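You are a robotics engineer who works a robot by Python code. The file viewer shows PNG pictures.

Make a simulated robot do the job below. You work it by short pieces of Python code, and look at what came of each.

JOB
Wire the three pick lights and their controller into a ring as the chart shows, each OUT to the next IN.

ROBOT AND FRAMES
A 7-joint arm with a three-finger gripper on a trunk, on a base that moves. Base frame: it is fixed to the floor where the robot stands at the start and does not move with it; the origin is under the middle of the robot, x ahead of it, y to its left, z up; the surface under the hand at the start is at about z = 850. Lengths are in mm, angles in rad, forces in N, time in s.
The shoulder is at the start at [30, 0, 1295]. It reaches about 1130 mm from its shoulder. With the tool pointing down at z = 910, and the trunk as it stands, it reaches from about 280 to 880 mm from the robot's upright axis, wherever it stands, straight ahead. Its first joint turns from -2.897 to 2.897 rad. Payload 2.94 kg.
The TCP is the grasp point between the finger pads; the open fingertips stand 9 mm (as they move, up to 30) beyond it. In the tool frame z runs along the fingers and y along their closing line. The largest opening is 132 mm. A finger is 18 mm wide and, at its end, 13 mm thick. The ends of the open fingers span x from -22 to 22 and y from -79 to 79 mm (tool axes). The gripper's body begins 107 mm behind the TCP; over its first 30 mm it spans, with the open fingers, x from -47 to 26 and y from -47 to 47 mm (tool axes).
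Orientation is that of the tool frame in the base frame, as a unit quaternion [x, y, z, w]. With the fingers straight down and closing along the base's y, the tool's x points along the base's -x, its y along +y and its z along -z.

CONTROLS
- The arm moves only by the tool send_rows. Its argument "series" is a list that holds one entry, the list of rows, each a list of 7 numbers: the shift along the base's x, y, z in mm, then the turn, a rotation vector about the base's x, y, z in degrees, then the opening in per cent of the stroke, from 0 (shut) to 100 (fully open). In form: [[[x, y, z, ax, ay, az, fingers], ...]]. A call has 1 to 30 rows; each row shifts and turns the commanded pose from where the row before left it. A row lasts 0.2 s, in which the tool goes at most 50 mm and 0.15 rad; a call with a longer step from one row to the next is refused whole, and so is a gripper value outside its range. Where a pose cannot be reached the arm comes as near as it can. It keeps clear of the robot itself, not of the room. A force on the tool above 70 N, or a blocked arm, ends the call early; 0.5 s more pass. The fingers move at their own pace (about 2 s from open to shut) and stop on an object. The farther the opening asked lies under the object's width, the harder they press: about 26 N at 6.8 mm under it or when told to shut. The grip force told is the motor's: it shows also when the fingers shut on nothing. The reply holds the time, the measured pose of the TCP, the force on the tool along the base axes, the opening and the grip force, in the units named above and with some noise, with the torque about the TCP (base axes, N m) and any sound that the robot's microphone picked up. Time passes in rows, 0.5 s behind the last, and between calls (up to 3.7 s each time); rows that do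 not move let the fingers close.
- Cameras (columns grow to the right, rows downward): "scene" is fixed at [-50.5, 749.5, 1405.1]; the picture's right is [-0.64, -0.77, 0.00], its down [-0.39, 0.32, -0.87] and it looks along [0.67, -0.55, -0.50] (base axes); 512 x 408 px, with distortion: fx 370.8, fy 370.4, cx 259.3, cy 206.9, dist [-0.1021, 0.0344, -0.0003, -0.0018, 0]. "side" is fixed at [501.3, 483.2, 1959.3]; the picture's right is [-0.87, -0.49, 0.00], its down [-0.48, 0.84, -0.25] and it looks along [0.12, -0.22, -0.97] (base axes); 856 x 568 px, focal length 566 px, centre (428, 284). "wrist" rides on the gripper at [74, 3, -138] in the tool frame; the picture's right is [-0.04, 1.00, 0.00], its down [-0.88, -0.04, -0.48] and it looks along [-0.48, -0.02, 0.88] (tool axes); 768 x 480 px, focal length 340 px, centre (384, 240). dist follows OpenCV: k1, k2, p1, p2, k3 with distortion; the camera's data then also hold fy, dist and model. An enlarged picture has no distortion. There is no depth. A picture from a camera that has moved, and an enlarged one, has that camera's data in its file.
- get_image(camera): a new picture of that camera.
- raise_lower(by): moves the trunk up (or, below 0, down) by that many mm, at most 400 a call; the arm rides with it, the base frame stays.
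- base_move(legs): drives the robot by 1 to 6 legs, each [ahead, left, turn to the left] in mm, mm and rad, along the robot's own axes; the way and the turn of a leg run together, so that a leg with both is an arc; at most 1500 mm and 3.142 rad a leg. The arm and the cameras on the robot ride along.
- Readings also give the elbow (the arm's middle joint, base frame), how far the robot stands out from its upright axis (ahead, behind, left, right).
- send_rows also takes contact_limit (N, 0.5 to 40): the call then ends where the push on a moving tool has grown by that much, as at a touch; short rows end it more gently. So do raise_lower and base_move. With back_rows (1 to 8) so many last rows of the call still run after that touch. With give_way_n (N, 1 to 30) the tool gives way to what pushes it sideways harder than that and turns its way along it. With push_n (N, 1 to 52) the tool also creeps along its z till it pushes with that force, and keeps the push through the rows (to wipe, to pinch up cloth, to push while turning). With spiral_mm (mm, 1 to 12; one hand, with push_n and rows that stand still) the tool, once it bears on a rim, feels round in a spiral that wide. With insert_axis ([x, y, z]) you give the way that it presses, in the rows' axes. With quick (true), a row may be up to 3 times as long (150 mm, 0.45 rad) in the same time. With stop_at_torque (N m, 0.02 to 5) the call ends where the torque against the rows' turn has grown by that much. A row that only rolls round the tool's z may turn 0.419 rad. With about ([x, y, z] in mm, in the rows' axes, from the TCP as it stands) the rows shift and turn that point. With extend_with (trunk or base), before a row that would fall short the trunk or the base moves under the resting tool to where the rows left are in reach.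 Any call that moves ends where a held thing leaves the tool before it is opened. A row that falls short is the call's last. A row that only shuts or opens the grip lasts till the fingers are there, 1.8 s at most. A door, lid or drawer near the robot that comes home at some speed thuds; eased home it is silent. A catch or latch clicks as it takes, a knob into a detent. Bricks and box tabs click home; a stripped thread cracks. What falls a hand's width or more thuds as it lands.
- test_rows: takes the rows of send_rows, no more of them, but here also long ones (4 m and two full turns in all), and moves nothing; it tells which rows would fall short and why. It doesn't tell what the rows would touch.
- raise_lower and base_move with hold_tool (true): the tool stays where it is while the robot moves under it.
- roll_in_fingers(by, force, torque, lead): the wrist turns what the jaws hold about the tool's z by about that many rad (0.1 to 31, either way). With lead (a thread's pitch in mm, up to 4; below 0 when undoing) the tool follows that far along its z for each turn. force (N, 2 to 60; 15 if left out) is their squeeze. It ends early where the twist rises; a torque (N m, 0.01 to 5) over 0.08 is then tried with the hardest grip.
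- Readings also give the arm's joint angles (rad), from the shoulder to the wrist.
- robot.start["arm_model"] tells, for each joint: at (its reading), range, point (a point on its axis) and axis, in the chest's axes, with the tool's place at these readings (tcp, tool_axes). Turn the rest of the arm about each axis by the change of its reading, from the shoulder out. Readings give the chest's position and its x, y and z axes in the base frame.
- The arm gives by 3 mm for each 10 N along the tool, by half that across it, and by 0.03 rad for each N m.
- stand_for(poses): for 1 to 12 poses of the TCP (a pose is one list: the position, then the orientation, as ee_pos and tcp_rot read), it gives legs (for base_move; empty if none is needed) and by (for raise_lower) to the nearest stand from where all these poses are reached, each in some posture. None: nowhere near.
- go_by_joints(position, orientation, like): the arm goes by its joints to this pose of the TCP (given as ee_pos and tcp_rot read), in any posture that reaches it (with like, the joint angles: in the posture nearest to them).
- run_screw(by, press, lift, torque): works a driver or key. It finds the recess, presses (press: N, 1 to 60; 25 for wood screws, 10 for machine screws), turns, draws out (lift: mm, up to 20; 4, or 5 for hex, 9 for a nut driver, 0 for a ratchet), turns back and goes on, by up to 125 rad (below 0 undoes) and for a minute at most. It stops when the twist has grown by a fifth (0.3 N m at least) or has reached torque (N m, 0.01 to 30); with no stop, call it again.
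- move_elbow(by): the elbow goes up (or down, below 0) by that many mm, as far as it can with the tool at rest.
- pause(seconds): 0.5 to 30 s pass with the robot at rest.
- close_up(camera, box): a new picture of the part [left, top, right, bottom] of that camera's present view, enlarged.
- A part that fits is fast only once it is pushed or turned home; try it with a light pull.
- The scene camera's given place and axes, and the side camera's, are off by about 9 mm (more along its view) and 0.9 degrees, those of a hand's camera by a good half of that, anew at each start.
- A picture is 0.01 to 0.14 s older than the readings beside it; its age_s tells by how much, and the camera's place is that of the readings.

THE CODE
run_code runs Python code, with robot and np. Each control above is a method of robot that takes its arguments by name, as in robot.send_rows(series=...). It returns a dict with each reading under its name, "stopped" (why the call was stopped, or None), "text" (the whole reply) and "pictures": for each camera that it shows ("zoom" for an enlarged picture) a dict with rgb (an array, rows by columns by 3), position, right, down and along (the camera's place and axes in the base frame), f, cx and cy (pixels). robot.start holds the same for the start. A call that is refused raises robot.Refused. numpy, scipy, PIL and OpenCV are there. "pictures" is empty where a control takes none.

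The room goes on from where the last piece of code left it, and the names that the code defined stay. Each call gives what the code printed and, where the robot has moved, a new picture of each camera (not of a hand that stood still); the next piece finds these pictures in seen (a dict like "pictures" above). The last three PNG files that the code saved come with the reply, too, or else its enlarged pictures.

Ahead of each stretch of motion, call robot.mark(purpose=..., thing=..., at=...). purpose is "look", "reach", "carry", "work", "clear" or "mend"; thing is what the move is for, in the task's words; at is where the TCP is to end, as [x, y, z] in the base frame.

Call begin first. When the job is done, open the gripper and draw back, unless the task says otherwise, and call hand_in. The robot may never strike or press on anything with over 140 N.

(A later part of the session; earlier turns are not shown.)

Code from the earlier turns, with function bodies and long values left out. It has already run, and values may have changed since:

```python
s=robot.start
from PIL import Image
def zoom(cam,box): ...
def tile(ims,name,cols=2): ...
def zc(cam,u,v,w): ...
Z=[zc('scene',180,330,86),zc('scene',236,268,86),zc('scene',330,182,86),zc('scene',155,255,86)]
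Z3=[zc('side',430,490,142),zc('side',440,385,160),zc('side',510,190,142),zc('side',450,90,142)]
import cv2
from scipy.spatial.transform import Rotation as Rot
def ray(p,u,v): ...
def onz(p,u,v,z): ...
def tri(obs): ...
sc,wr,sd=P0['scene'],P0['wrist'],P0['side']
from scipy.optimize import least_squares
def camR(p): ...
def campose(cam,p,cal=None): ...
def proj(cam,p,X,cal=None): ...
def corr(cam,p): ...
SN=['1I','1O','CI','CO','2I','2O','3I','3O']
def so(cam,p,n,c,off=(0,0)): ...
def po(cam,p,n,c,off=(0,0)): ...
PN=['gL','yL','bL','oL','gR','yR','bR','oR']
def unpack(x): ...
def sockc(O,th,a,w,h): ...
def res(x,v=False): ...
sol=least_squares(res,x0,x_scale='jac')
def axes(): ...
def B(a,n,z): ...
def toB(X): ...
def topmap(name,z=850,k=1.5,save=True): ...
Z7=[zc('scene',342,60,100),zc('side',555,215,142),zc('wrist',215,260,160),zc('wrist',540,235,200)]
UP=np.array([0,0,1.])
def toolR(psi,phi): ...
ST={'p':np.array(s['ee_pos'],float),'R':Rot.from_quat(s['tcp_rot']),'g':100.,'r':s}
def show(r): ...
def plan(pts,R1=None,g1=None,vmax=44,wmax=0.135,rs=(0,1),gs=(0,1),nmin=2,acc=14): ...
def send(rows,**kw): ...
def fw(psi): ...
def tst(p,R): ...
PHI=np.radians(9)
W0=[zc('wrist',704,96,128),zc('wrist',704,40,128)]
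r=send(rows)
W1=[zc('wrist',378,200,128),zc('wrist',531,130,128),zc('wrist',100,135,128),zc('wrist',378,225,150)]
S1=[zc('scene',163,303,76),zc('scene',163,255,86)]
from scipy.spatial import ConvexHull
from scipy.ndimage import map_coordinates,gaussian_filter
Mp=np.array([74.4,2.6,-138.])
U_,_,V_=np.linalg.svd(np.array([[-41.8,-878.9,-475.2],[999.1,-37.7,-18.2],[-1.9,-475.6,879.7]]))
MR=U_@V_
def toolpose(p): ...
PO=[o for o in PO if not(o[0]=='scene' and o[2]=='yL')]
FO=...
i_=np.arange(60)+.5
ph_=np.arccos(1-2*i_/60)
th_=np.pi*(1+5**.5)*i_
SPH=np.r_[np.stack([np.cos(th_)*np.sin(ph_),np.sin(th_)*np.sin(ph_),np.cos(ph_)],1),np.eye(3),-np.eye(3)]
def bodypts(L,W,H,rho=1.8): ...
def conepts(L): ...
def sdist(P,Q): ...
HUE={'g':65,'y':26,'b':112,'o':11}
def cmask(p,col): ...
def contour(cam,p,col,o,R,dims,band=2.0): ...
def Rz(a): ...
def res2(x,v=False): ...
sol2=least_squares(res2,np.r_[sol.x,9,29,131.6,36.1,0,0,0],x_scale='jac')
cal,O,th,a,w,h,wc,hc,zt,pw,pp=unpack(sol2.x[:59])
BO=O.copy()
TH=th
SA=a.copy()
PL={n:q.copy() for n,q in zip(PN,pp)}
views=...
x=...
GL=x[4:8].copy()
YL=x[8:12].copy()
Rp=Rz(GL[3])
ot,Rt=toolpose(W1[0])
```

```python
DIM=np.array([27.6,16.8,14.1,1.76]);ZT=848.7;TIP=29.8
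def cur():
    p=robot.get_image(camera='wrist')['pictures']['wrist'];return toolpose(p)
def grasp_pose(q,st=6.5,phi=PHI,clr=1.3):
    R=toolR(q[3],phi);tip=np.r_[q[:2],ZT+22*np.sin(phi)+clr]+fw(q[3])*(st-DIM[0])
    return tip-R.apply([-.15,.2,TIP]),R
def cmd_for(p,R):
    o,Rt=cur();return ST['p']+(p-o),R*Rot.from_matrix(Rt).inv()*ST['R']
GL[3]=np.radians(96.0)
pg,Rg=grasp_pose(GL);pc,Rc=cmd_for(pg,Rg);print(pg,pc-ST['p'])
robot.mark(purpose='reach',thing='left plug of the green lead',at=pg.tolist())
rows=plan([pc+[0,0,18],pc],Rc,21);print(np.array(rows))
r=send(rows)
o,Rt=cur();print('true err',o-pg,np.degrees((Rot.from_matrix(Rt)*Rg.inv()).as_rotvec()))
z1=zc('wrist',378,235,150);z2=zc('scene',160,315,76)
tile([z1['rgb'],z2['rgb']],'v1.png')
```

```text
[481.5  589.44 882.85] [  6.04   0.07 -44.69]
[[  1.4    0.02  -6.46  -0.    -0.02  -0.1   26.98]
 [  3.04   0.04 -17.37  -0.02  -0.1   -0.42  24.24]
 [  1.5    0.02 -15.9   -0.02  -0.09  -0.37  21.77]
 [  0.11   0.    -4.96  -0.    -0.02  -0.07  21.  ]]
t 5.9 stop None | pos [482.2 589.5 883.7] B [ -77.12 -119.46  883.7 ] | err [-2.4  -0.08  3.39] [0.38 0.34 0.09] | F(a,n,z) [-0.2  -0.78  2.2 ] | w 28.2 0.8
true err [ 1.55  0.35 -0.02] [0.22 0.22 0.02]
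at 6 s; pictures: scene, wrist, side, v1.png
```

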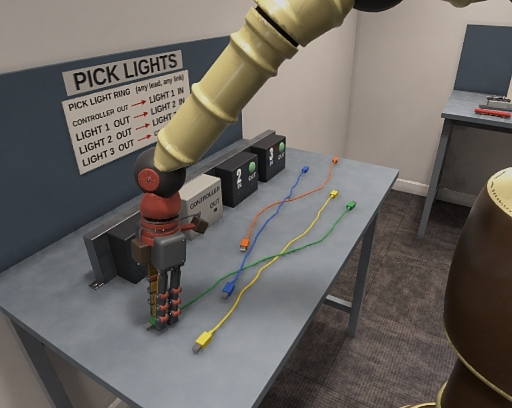

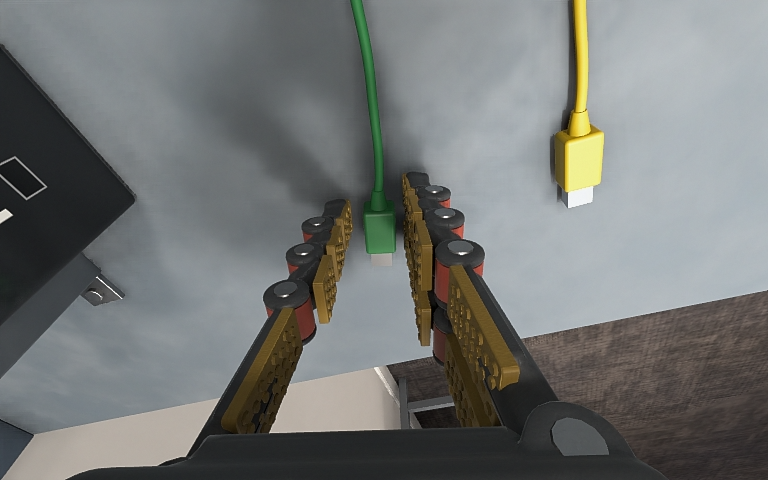

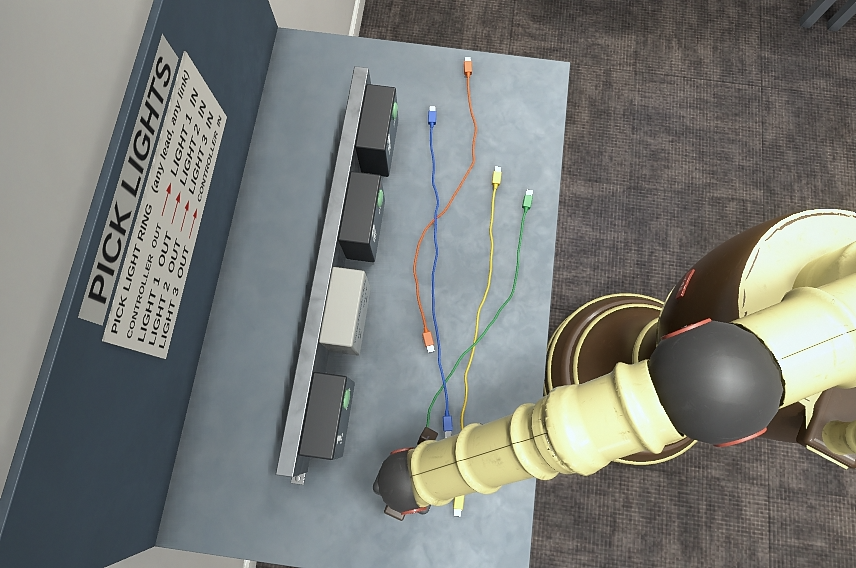

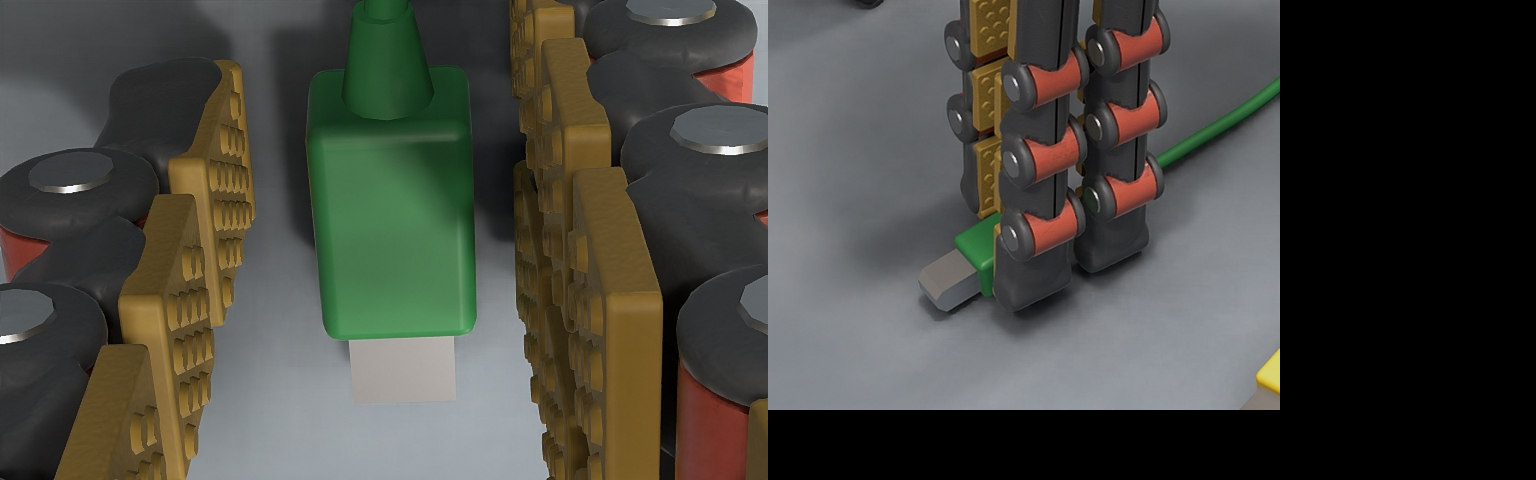

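```python
def fit_flat(col,q0,views,freez=False,bands=(3,1.2,.6)):
    x=np.array(q0,float)
    for band in bands:
        CQ=[(cam,p,contour(cam,p,col,x[:3],Rz(x[3]),DIM,band)) for cam,p in views]
        f=lambda y:np.r_[np.concatenate([sdist(proj(cam,p,y[:3]+bodypts(*DIM)@Rz(y[3]).T),Q) for cam,p,Q in CQ]),(y[2]-q0[2])*(.01 if freez else 1e3)]
        so_=least_squares(f,x,loss='soft_l1',x_scale=[1,1,1,.05]);x=so_.x
    print('fit',x[:3],np.degrees(x[3]),'B',toB(x[:3]),'rms',round(np.std(so_.fun),2),[len(c[2]) for c in CQ]);return x
fit_flat('g',GL,[('wrist',z1)]);fit_flat('g',GL,[('wrist',z1)],True);fit_flat('g',GL,[('wrist',W1[0])]);fit_flat('g',GL,[('wrist',z1),('wrist',W1[0])],True)
W2=[z1,zc('wrist',579,163,160),zc('wrist',64,178,128)]
fit_flat('y',YL,[('wrist',W2[1]),('wrist',W1[1])],True)
ot,Rt=toolpose(z1);print('plug front in tool',Rt.T@(GL[:3]-ot),'tip in plug',Rz(GL[3]).T@(ot+Rt@[0,0,TIP]-GL[:3]))
im=W2[2]['rgb'].copy();uv=proj('wrist',W2[2],sockc(BO,TH,0,w,h));print(uv)
for u in uv: cv2.circle(im,tuple(np.round(u).astype(int)),2,(255,0,0),-1)
tile([im,W2[1]['rgb']],'v2.png');print(r['text'])
```

```text
fit [479.03 615.7  855.91] 95.67873790568937 B [-102.65 -112.79  855.91] rms 0.59 [697]
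fit [479.01 616.07 855.43] 95.69116471759914 B [-103.   -112.68  855.43] rms 0.58 [697]
fit [478.59 615.18 855.91] 95.8867374821892 B [-102.33 -113.39  855.91] rms 0.38 [702]
fit [478.67 615.09 856.37] 96.30911684865463 B [-102.22 -113.35  856.37] rms 2.04 [694, 702]
fit [380.48 569.36 854.26] 111.45852757149005 B [ -95.7  -221.47  854.26] rms 2.56 [732, 730]
plug front in tool [-21.07   1.68  30.71] tip in plug [-20.94  -1.68  -2.49]
[[157.45 362.56]
 [-50.33 177.73]
 [ 87.24 110.27]
 [275.57 288.61]]
time: 5.9
ee_pos: [482.2, 589.5, 883.7]
tcp_rot: [0.741, -0.666, -0.061, -0.054]
wrist_force: [-0.8, -0.1, 2.2]
moment: [-0.06, 0.03, -0.01]
gripper_width: 28.2
finger_force: 0.8
joint angles: [-0.874, 0.883, 0.51, 1.025, 0.206, 0.616, -0.967]
elbow: [286.7, 307.3, 1435.2]
joints allow a turn about the tool's z of: [3.84, -2.094]
trunk travel left (down, up): [-358.0, 182.0]
robot x, y, heading: [0.7, 1.7, -0.001]
stands out: [554.0, 270.0, 619.0, 270.0]
chest position: [6.0, 8.4, 1293.3]
chest axes: [[1.0, 0.0, -0.0044], [0.0, 1.0, -0.0057], [0.0044, 0.0057, 1.0]]
at 6 s; pictures: v2.png
```

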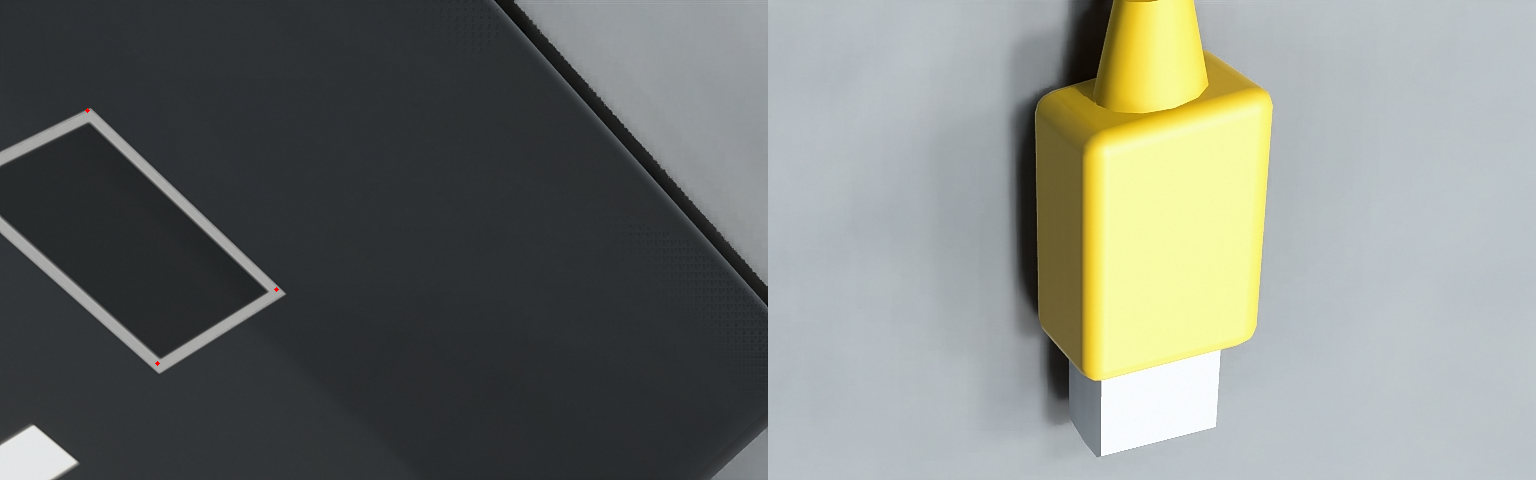

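```python
r=send([[-1.1,0.1,0.7,0,0,0,16],[0,0,0,0,0,0,0],[0,0,0,0,0,0,0]])
z1=zc('wrist',378,232,140);z2=zc('scene',160,315,76)
ot,Rt=toolpose(z1)
q=fit_flat('g',GL,[('wrist',z1)]);print('tip in plug',Rz(q[3]).T@(ot+Rt@[0,0,TIP]-q[:3]))
tile([z1['rgb'],z2['rgb']],'v1.png')
```

```text
t 7.2 stop None | pos [479.9 589.5 882.4] B [ -77.96 -121.6   882.4 ] | err [-3.6  -0.18  1.39] [-0.18  0.06  0.15] | F(a,n,z) [-0.93  0.37  1.3 ] | w 16.7 26.0
fit [477.44 614.78 855.91] 95.46300099585191 B [-102.39 -114.61  855.91] rms 1.37 [533]
tip in plug [-22.04  -0.31  -3.12]
at 7 s; pictures: scene, wrist, side, v1.png
```

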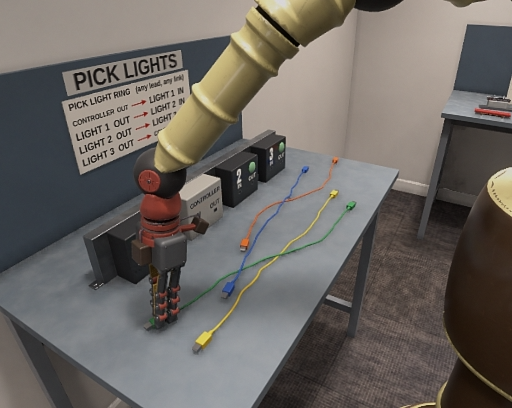

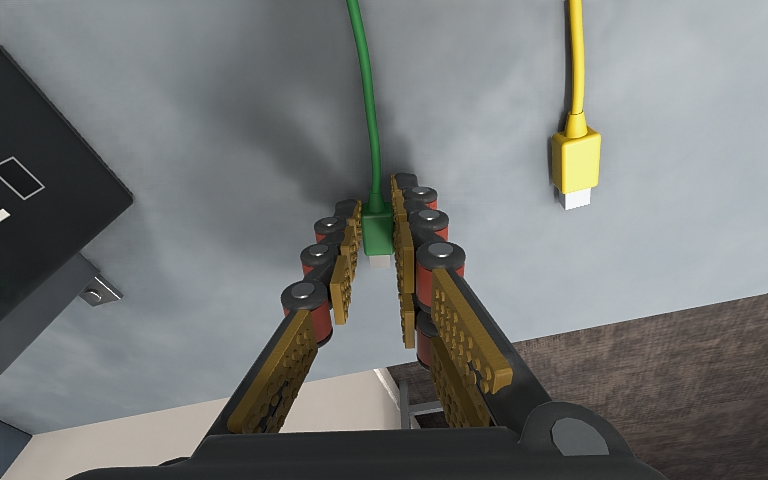

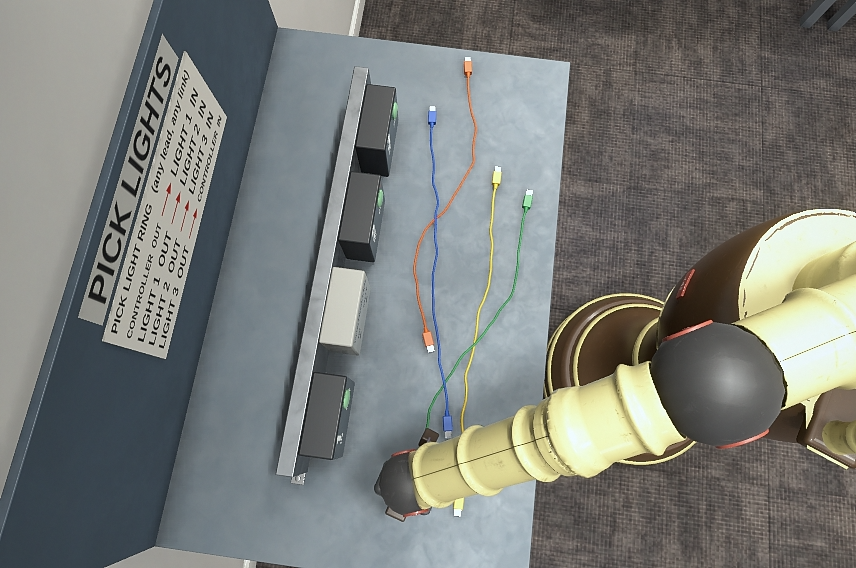

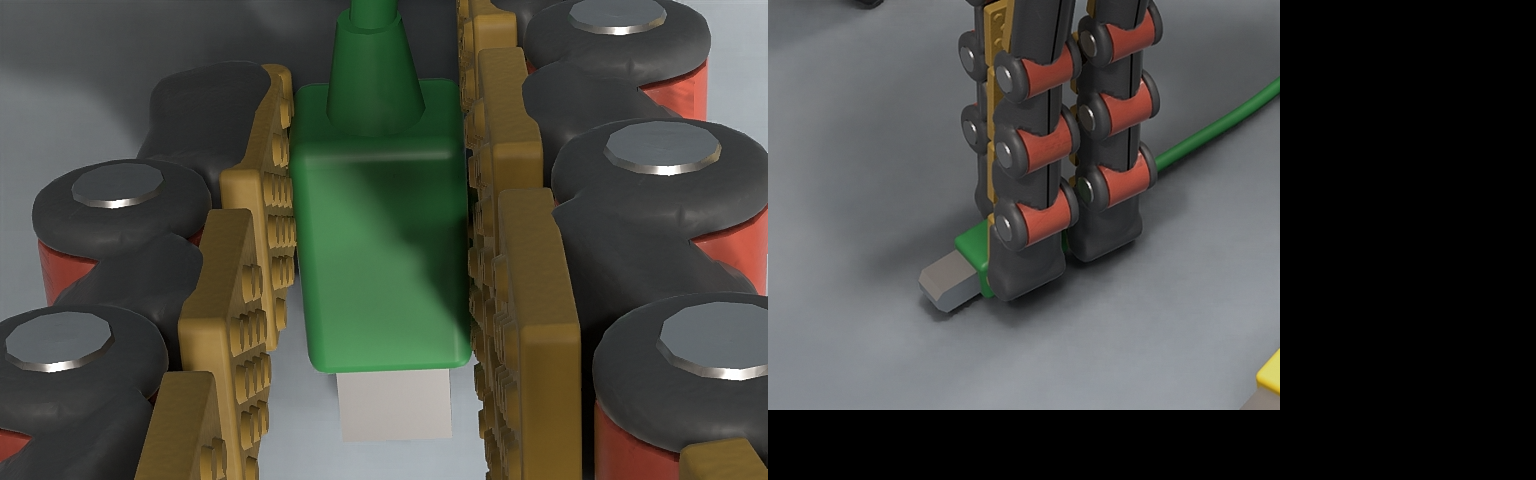

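```python
NOSE=13.4
def held_default(phi=PHI,st=6.0):
    Rt=toolR(0,phi).as_matrix();return np.array([-.15,.2,TIP])+Rt.T@np.array([DIM[0]-st,0,2.4]),Rt.T
HP,HR=held_default()
def ins_pose(name,gap,HP,HR):
    Rt=Rz(TH)@HR.T;return B(SA[SN.index(name)],-gap-NOSE,BO[2])-Rt@HP,Rot.from_matrix(Rt)
pi_,Ri=ins_pose('1I',9,HP,HR);pc,Rc=cmd_for(pi_,Ri);A,N=axes()
robot.mark(purpose='carry',thing='green lead to LIGHT 1 IN',at=pi_.tolist())
rows=plan([ST['p']+[0,0,36],pc-N*45+[0,0,3],pc],Rc,rs=(.1,.92));print(len(rows))
r=send(rows)
z1=zc('wrist',380,250,170);z2=zc('scene',157,268,76)
tile([z1['rgb'],z2['rgb']],'v1.png')
```

```text
14
t 10.5 stop None | pos [578.8 543.6 917. ] B [  1.02 -46.43 917.  ] | err [-0.79 -1.28  2.23] [0.21 0.11 0.13] | F(a,n,z) [ 0.61  0.19 -0.1 ] | w 17.2 25.9
at 10 s; pictures: scene, wrist, side, v1.png
```

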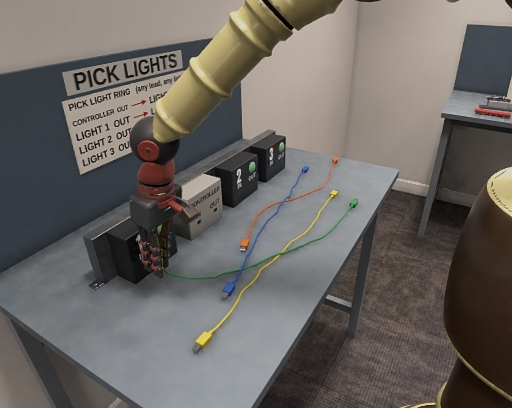

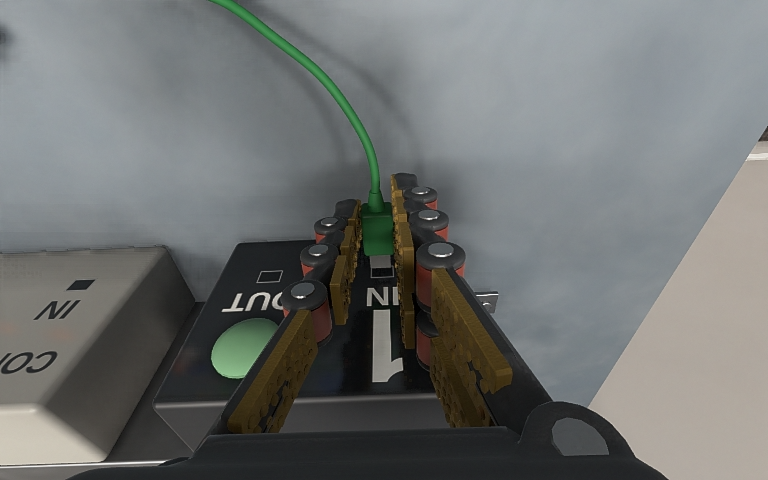

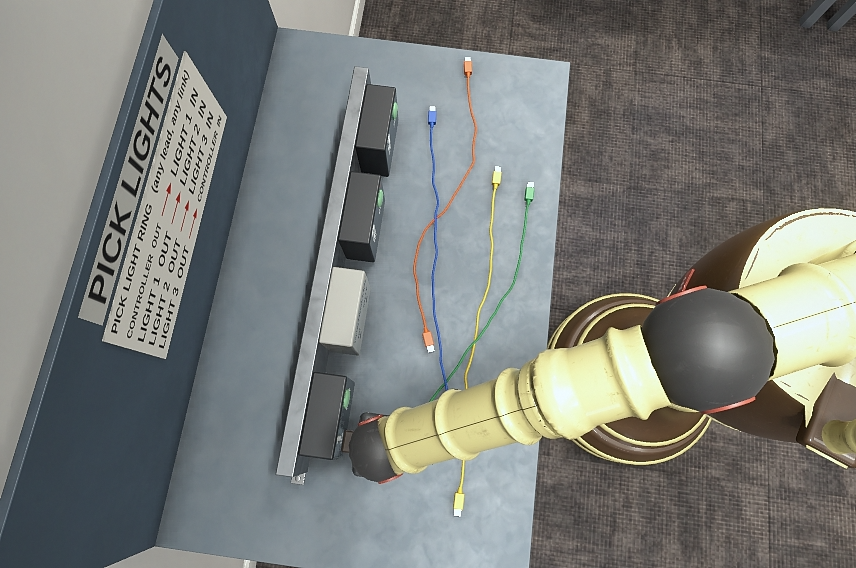

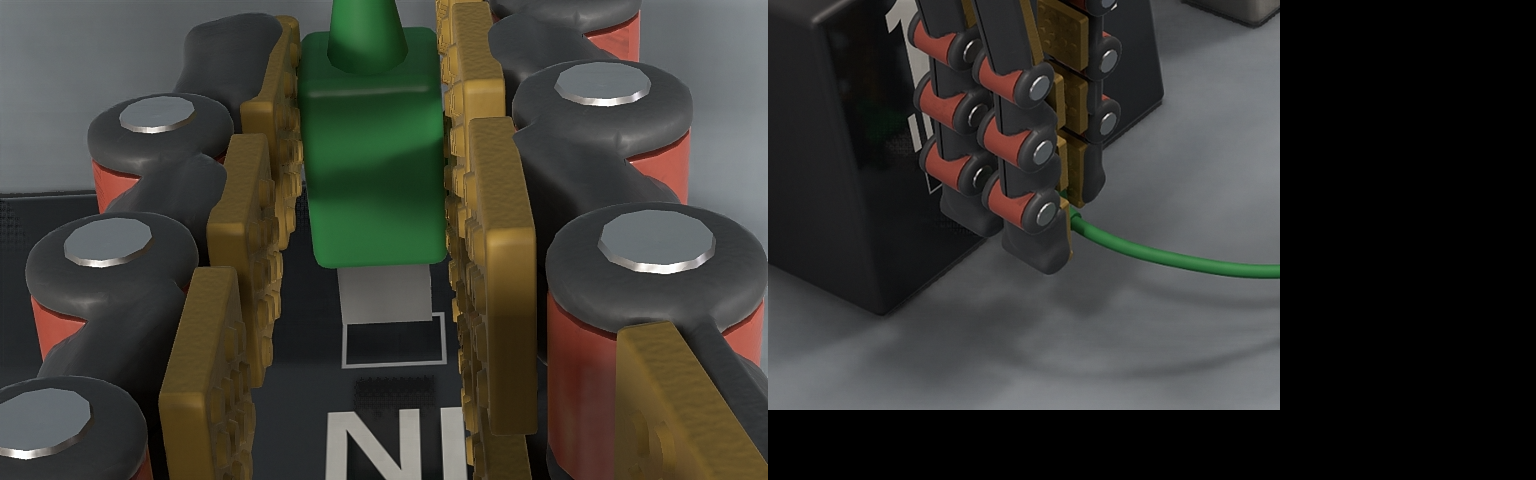

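```python
def sock_edges(cam,p,name,shift=None,rng=9):
    C=proj(cam,p,sockc(BO,TH,SA[SN.index(name)],*((wc,hc) if name[0]=='C' else (w,h))))
    g=gaussian_filter(p['rgb'].astype(float).min(2),.7);out=[]
    def samples(C):
        for i in range(4):
            a_,b_=C[i],C[(i+1)%4];d=(b_-a_)/np.linalg.norm(b_-a_);n=np.array([-d[1],d[0]])
            if n@(a_-C.mean(0))<0:n=-n
            for t in np.linspace(.15,.85,9): yield i,a_+(b_-a_)*t,n
    S=list(samples(C));P=np.array([q[1] for q in S]);Nn=np.array([q[2] for q in S])
    G=lambda X:map_coordinates(g,[X[...,1],X[...,0]],order=1,mode='nearest')
    if shift is None:
        sh=np.array([[i,j] for i in range(-22,23) for j in range(-22,23)],float);X=P[None]+sh[:,None]
        sc_=np.clip(G(X+2*Nn)-G(X-2*Nn),0,60).sum(1) if name[0]=='C' else np.clip(G(X)-np.maximum(G(X+6*Nn),G(X-6*Nn)),0,40).sum(1)
        shift=sh[sc_.argmax()]
    ts=np.arange(-rng,rng+.01,.25)
    for i,c,n in S:
        pr=G(c+shift+ts[:,None]*n)
        if name[0]=='C':
            d=np.gradient(pr);k=d.argmax()
            if pr[-1]-pr[0]<40:continue
            wt=np.clip(d-d[k]*.4,0,None)
        else:
            base=max(pr[:5].max(),pr[-5:].max())
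            if pr.max()-base<18:continue
            wt=np.clip(pr-(base+pr.max())/2,0,None)
        out.append((i,c+shift+n*(wt@ts/wt.sum())))
    return out,shift
def edge_res(C,E):
    r=[]
    for i,u in E:
        a_,b_=C[i],C[(i+1)%4];d=(b_-a_)/np.linalg.norm(b_-a_);r.append(d[0]*(u-a_)[1]-d[1]*(u-a_)[0])
    return r
def moved(p,d):
    q=dict(p);o,_=toolpose(p);R=Rot.from_rotvec(d[3:]).as_matrix()
    q.update(position=o+d[:3]+R@(p['position']-o),right=R@p['right'],down=R@p['down'],along=R@p['along']);return q
def zat(cam,X,wd,full=None):
    full=full or robot.get_image(camera=cam)['pictures'][cam];H_,W_=full['rgb'].shape[:2];u,v=proj(cam,full,X)[0]
    if not(12<u<W_-12 and 10<v<H_-10):return None
    hh=wd*H_/W_/2;return zc(cam,np.clip(u,wd/2,W_-wd/2),np.clip(v,hh,H_-hh),wd)
VIEWS=[]
def sock_view(names):
    full=robot.get_image(camera='wrist')['pictures']['wrist'];V=[];ims=[]
    for n in names:
        p=zat('wrist',B(SA[SN.index(n)],0,BO[2]),128,full)
        if p is None:continue
        E,sh=sock_edges('wrist',p,n);print(n,len(E),sh);im=p['rgb'].copy()
        for i,u in E:cv2.circle(im,tuple(np.round(u).astype(int)),1,(255,0,0),-1)
        ims.append(im)
        if len(E)>=10:V.append((n,p,E))
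    return V,ims
def sdim(n):return (wc,hc) if n[0]=='C' else (w,h)
PS=np.r_[[.6]*3,[.0025]*3]
def locate(V):
    f=lambda d:np.r_[np.concatenate([edge_res(proj('wrist',moved(p,d),sockc(BO,TH,SA[SN.index(n)],*sdim(n))),E) for n,p,E in V])/1.5,d/PS]
    so_=least_squares(f,np.zeros(6),loss='soft_l1',x_scale=PS);print('pose fix',so_.x[:3],np.degrees(so_.x[3:]),'rms',round(1.5*np.std(so_.fun[:-6]),2));return so_.x
V,ims=sock_view(['1I','1O','CI']);d=locate(V);VIEWS.append(V)
zp=zc('wrist',380,238,128)
tile(ims+[zp['rgb']],'v2.png')
```

```text
1I 27 [ 1. -3.]
1O 36 [-3. -3.]
CI 36 [ 3. -4.]
pose fix [0.11 0.22 0.32] [-0.05  0.01 -0.05] rms 0.84
at 10 s; pictures: v2.png
```

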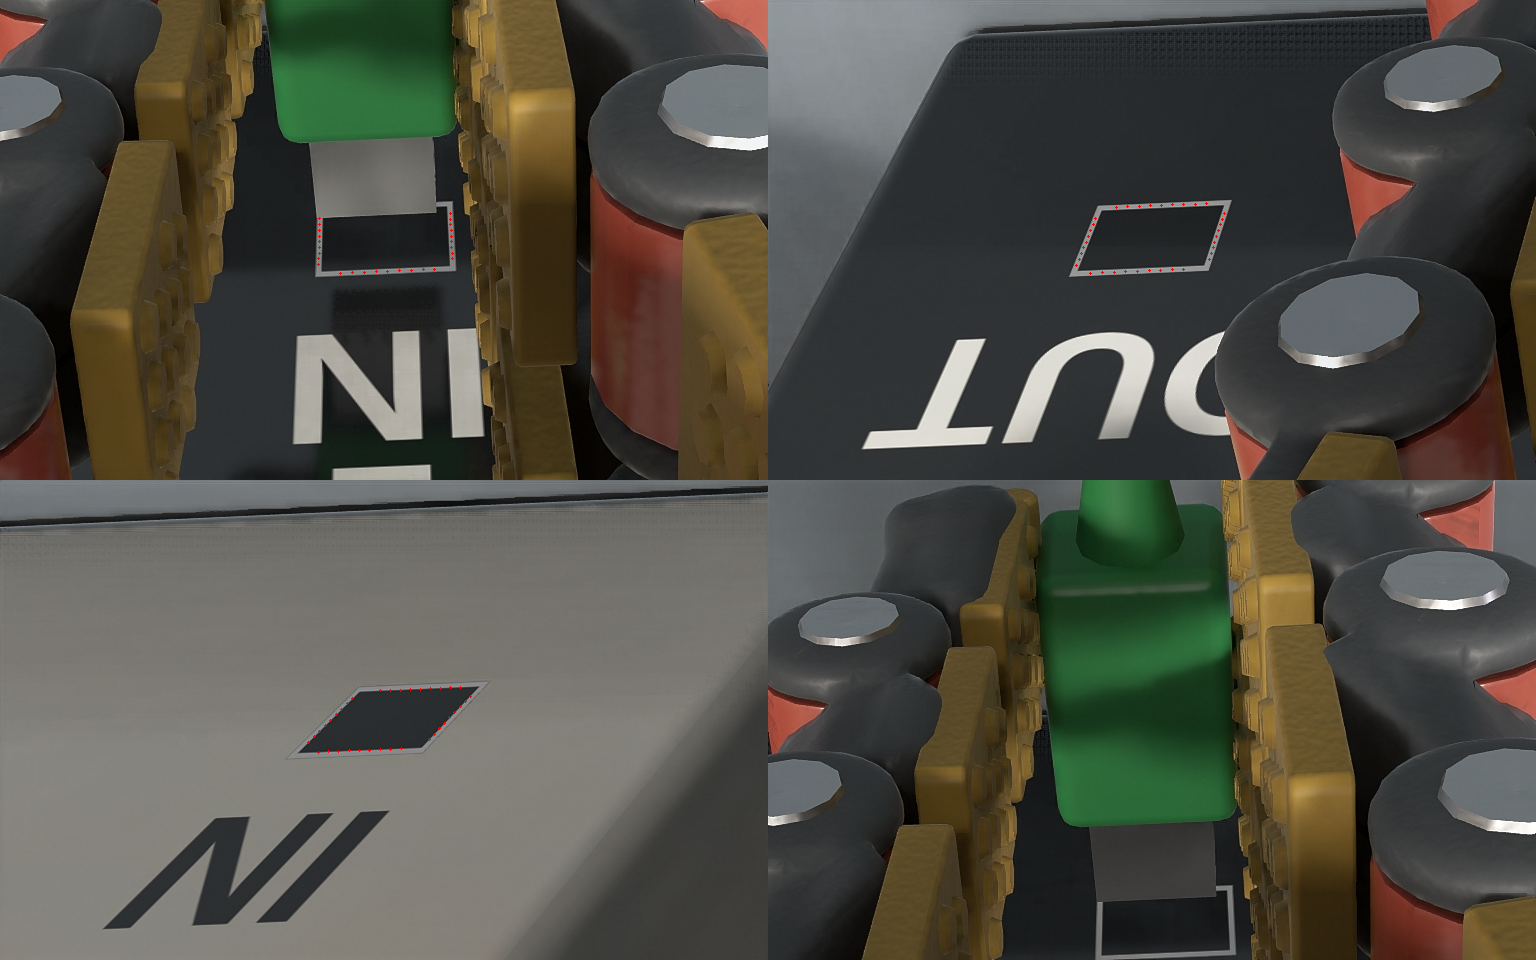

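```python
wc,hc=12.8,9.05
NT=np.array([[3.5,5.85,3.9],[11.55,5.85,3.9],[11.55,-5.85,3.9],[3.5,-5.85,3.9]])
def nose_edges(p,o,R,rng=8):
    C=proj('wrist',p,o+NT@R.T);g=gaussian_filter(p['rgb'].astype(float).mean(2),.7);ts=np.arange(-rng,rng+.01,.25);out=[]
    for i in range(3):
        a_,b_=C[i],C[i+1];d=(b_-a_)/np.linalg.norm(b_-a_);n=np.array([-d[1],d[0]])
        for t in np.linspace(.1,.9 if i==1 else .7,10)+(.2 if i==2 else 0):
            c=a_+(b_-a_)*t;X=c+ts[:,None]*n;dd=np.abs(np.gradient(map_coordinates(g,[X[:,1],X[:,0]],order=1,mode='nearest')));k=dd.argmax()
            if dd[k]<.8:continue
            wt=np.clip(dd-dd[k]*.4,0,None)*(np.abs(ts-ts[k])<2.5);out.append((i,c+n*(wt@ts/wt.sum())))
    return out
def fit_held(col,p,HP0,HR0):
    ot,Rt=toolpose(p);sg=np.array([1.5,.5,.7,.015,.02,.03]);x=np.zeros(6)
    pose=lambda x:(ot+Rt@(HP0+HR0@x[:3]),Rt@HR0@Rot.from_rotvec(x[3:]).as_matrix())
    for it,band in enumerate((2.5,1,.5)):
        o,R=pose(x);Q=contour('wrist',p,col,o,R,DIM,band)
        ax=proj('wrist',p,[o-R[:,0]*DIM[0]-R[:,2]*7,o+R[:,2]*7]);t=(Q-ax[0])@(ax[1]-ax[0])/np.sum((ax[1]-ax[0])**2)
        Q=Q[(t<.12)|(t>.72)][::3];E=nose_edges(p,o,R) if it else []
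        def f(x):
            o,R=pose(x);return np.r_[sdist(proj('wrist',p,o+bodypts(*DIM)@R.T),Q)/3,np.array(edge_res(proj('wrist',p,o+NT@R.T),E))/1.2,x/sg]
        so_=least_squares(f,x,loss='soft_l1',x_scale=sg);x=so_.x
    print('held dev',x[:3],np.degrees(x[3:]),'rms',round(3*np.std(so_.fun[:len(Q)]),2),round(1.2*np.std(so_.fun[len(Q):-6]),2),len(Q),len(E))
    o,R=pose(x);im=p['rgb'].copy();P=proj('wrist',p,o+bodypts(*DIM)@R.T)
    cv2.polylines(im,[np.round(P[ConvexHull(P).vertices]).astype(np.int32)],True,(255,0,255),1)
    for i,u in E:cv2.circle(im,tuple(np.round(u).astype(int)),1,(255,0,0),-1)
    return HP0+HR0@x[:3],HR0@Rot.from_rotvec(x[3:]).as_matrix(),im
def rel(name,p,d,HP,HR):
    ot,Rt=toolpose(moved(p,d));R=Rt@HR;tip=ot+Rt@HP+R[:,0]*NOSE
    e=toB(tip)-[SA[SN.index(name)],0,BO[2]];ang=Rot.from_matrix(Rz(TH).T@R).as_rotvec()
    print('nose tip rel. socket (a,n,z)',e,'roll,pitch,yaw',np.degrees(ang));return e,ang,ot,Rt
HP1,HR1,im=fit_held('g',zp,HP,HR);rel('1I',zp,d,HP1,HR1);rel('1I',zp,d,HP,HR)
Image.fromarray(im).save('v1.png')
```

```text
held dev [ 0.55 -0.03  0.37] [0.14 0.56 0.74] rms 1.36 0.72 129 30
nose tip rel. socket (a,n,z) [ 0.42 -6.23  1.48] roll,pitch,yaw [0.28 0.5  0.66]
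nose tip rel. socket (a,n,z) [ 0.55 -6.78  1.23] roll,pitch,yaw [ 0.14 -0.05 -0.08]
at 10 s; pictures: v1.png
```

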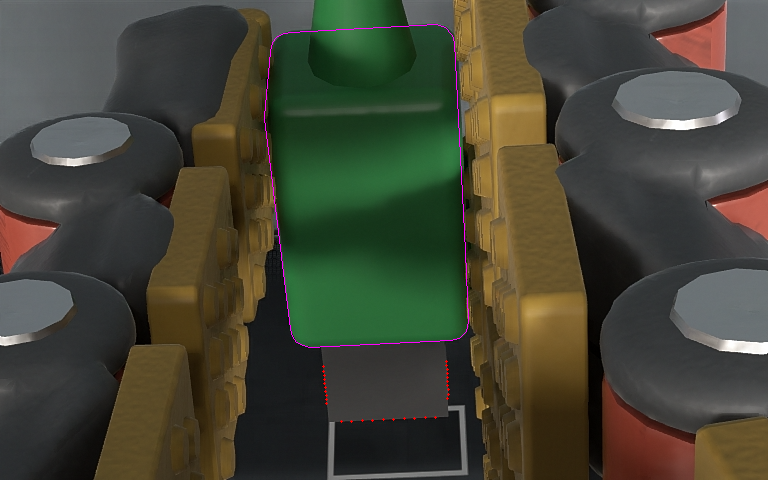

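```python
def ins_rows(name,p,d,HP,HR,extra=1.0,gain=.7):
    e,ang,ot,Rt=rel(name,p,d,HP,HR);A,N=axes();rv=-Rz(TH)@ang*gain
    lev=Rt@(HP+HR[:,0]*NOSE);fix=-A*e[0]-UP*e[2]-np.cross(rv,lev);gap=-e[1];first=max(gap-2.5,0)
    rows=[[*map(float,fix+N*first*.6),*map(float,np.degrees(rv)),0],[*map(float,N*first*.4),0,0,0,0]]
    rest=gap-first+NOSE+extra;n=6
    rows+=[[*map(float,N*rest/n),0,0,0,0] for _ in range(n)]
    return rows,ot+fix+N*(gap+NOSE)
rows,end=ins_rows('1I',zp,d,HP1,HR1)
robot.mark(purpose='work',thing='green lead into LIGHT 1 IN',at=end.tolist())
r=send(rows,contact_limit=14);print(r['text'])
V,ims=sock_view(['1O','CI']);d=locate(V);zp=zc('wrist',380,238,128);rel('1I',zp,d,HP1,HR1)
tile([zp['rgb'],zc('scene',152,265,76)['rgb']],'v1.png')
```

```text
nose tip rel. socket (a,n,z) [ 0.42 -6.23  1.48] roll,pitch,yaw [0.28 0.5  0.66]
t 12.6 stop None | pos [593.6 551.1 914.5] B [ -0.53 -29.91 914.5 ] | err [-4.71 -2.06  1.46] [0.02 0.12 0.09] | F(a,n,z) [  0.18 -11.25   2.6 ] | w 17.2 25.7
time: 12.6
ee_pos: [593.6, 551.1, 914.5]
tcp_rot: [-0.183, 0.98, 0.014, 0.08]
wrist_force: [-10.4, -4.3, 2.6]
moment: [-0.08, 0.14, -0.07]
gripper_width: 17.2
finger_force: 25.7
joint angles: [-0.798, 0.946, 0.421, 0.941, -0.106, 0.688, 0.506]
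elbow: [317.0, 294.1, 1429.3]
joints allow a turn about the tool's z of: [2.443, -3.491]
trunk travel left (down, up): [-358.0, 182.0]
robot x, y, heading: [0.6, 1.6, -0.001]
stands out: [624.0, 270.0, 603.0, 270.0]
chest position: [4.1, 5.3, 1293.7]
chest axes: [[1.0, 0.0001, -0.0031], [-0.0001, 1.0, -0.0044], [0.0031, 0.0044, 1.0]]
1O 36 [ 2. 13.]
CI 36 [11. 13.]
pose fix [-1.49 -0.5   0.  ] [-0.08  0.01 -0.08] rms 0.31
nose tip rel. socket (a,n,z) [-0.39  9.12 -0.63] roll,pitch,yaw [-0.08  0.39  0.11]
at 13 s; pictures: scene, wrist, side, v1.png
```

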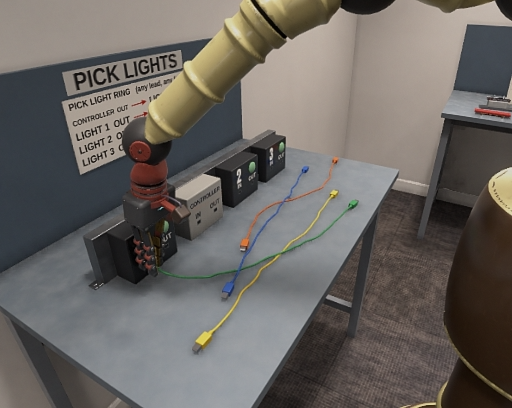

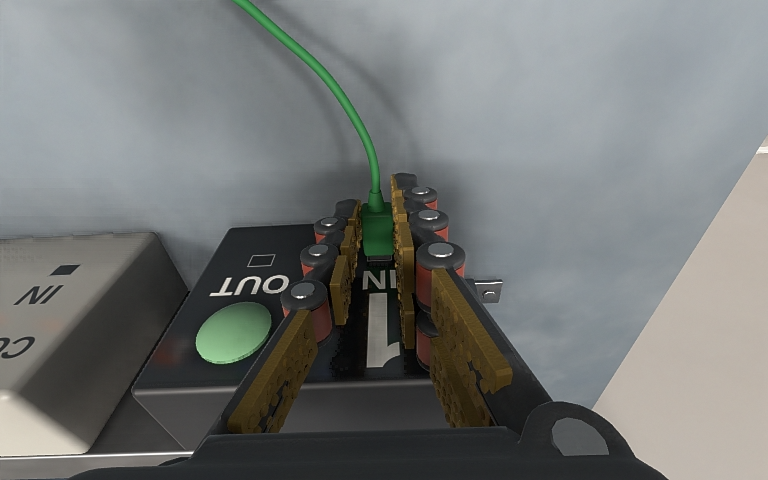

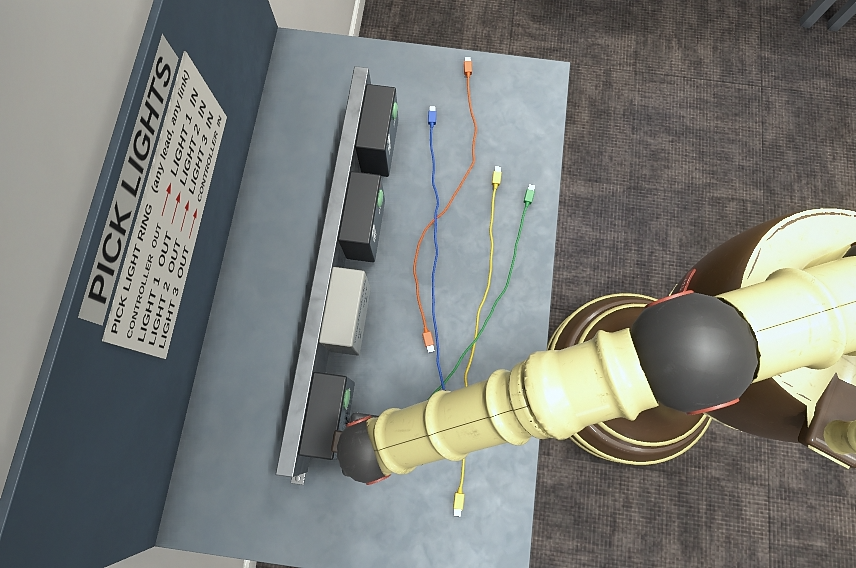

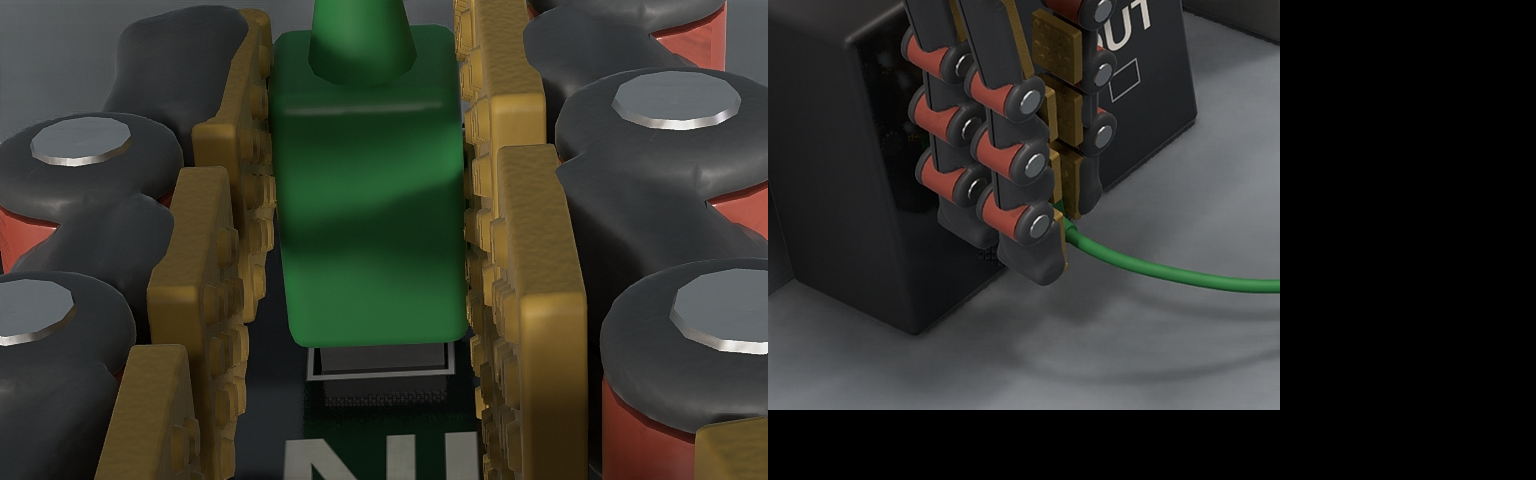

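```python
A,N=axes()
r=send([[*map(float,N*2+UP*.1),0,0,0,0]]*3,contact_limit=16);print(r['text'])
V,ims=sock_view(['1O','CI']);d=locate(V);zp=zc('wrist',380,238,128);rel('1I',zp,d,HP1,HR1)
tile([zp['rgb'],zc('scene',152,265,76)['rgb']],'v1.png')
```

```text
t 13.5 stop None | pos [595.9 553.5 915.5] B [ -1.91 -26.89 915.5 ] | err [-7.99 -1.86  2.16] [-0.18  0.55  0.2 ] | F(a,n,z) [ -0.25 -16.45   5.3 ] | w 17.2 26.1
time: 13.5
ee_pos: [595.9, 553.5, 915.5]
tcp_rot: [-0.184, 0.98, 0.013, 0.076]
wrist_force: [-15.4, -5.8, 5.3]
moment: [-0.13, 0.26, 0.06]
gripper_width: 17.2
finger_force: 26.1
joint angles: [-0.792, 0.965, 0.407, 0.92, -0.096, 0.709, 0.49]
elbow: [319.7, 292.9, 1424.4]
joints allow a turn about the tool's z of: [2.443, -3.491]
trunk travel left (down, up): [-358.0, 182.0]
robot x, y, heading: [0.7, 1.7, -0.001]
stands out: [629.0, 270.0, 605.0, 270.0]
chest position: [2.3, 5.8, 1293.0]
chest axes: [[1.0, 0.0002, -0.0024], [-0.0002, 1.0, -0.0043], [0.0024, 0.0043, 1.0]]
heard: snap
1O 36 [-1. 17.]
CI 36 [15. 14.]
pose fix [-2.25 -0.16  0.35] [-0.19 -0.02 -0.09] rms 0.34
nose tip rel. socket (a,n,z) [-0.17 13.9  -0.97] roll,pitch,yaw [-0.09  0.81  0.23]
at 14 s; pictures: scene, wrist, side, v1.png
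```

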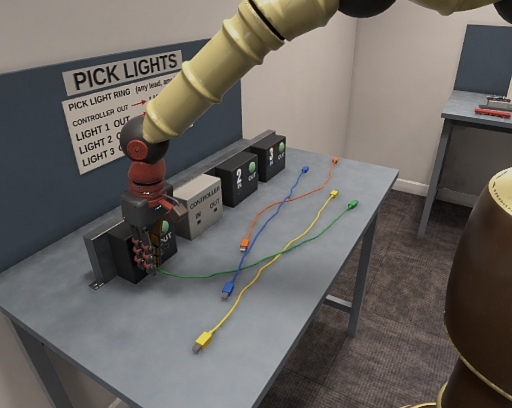

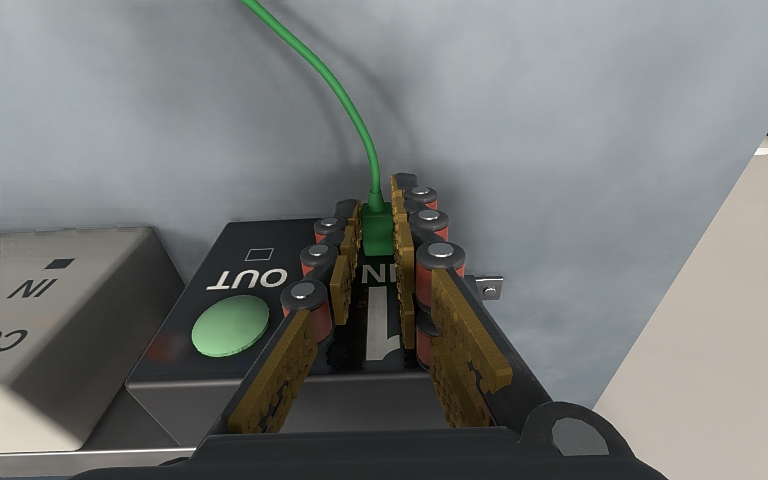

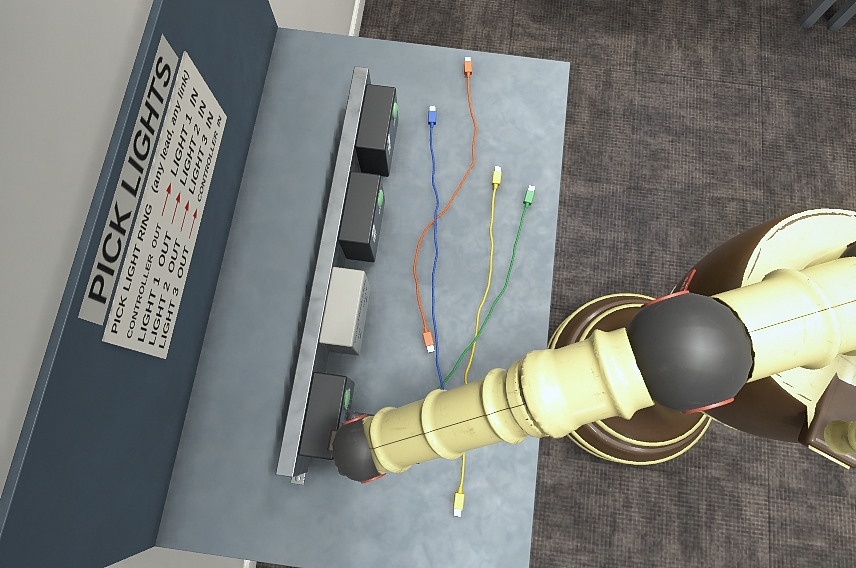

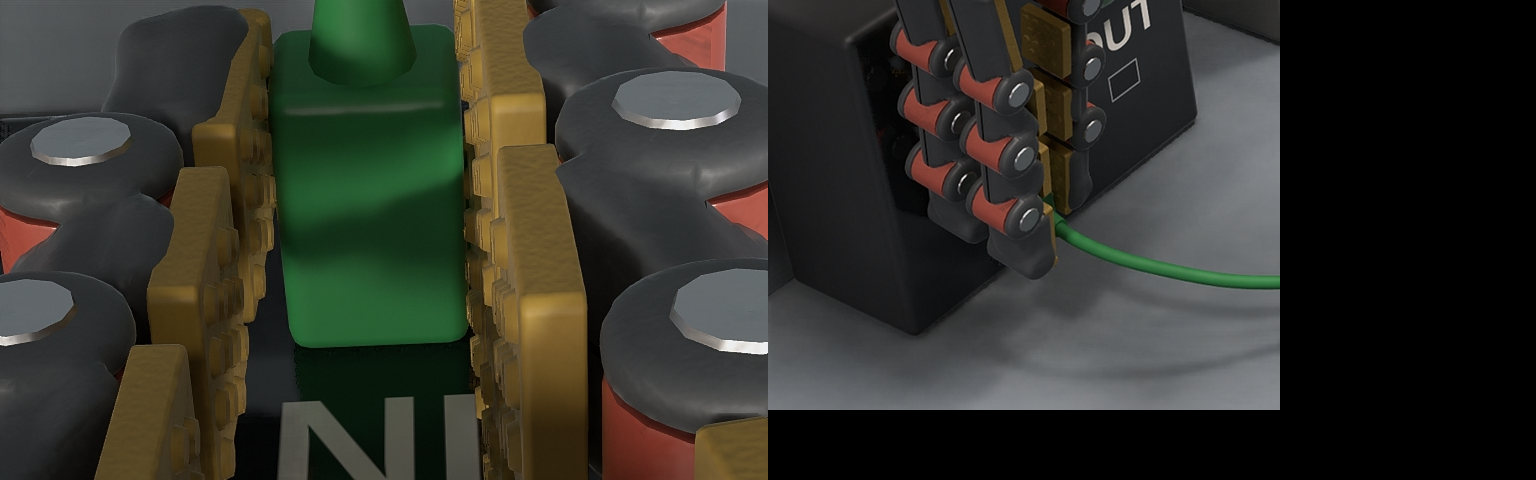

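```python
r=send([[*map(float,-N*4.5+UP*.3),0,0,0,0]]*2+[[0,0,0,0,0,0,0]]*2);print(r.get('heard'))
V,ims=sock_view(['1O','CI']);d=locate(V);zp=zc('wrist',380,238,128);rel('1I',zp,d,HP1,HR1)
M=topmap('map.png',k=1.2)
tile([zp['rgb']],'v1.png',1)
```

```text
t 14.4 stop None | pos [595.5 553.2 915.1] B [ -1.78 -27.37 915.1 ] | err [-0.02  1.14  1.16] [0.37 0.06 0.25] | F(a,n,z) [-1.68  4.75 -3.7 ] | w 17.2 26.1
None
1O 36 [5. 9.]
CI 36 [14.  7.]
pose fix [-1.04 -0.68  0.09] [-0.15 -0.01 -0.03] rms 0.33
nose tip rel. socket (a,n,z) [-0.19 13.71 -0.7 ] roll,pitch,yaw [0.17 0.08 0.24]
at 14 s; pictures: scene, wrist, side, map.png, v1.png
```

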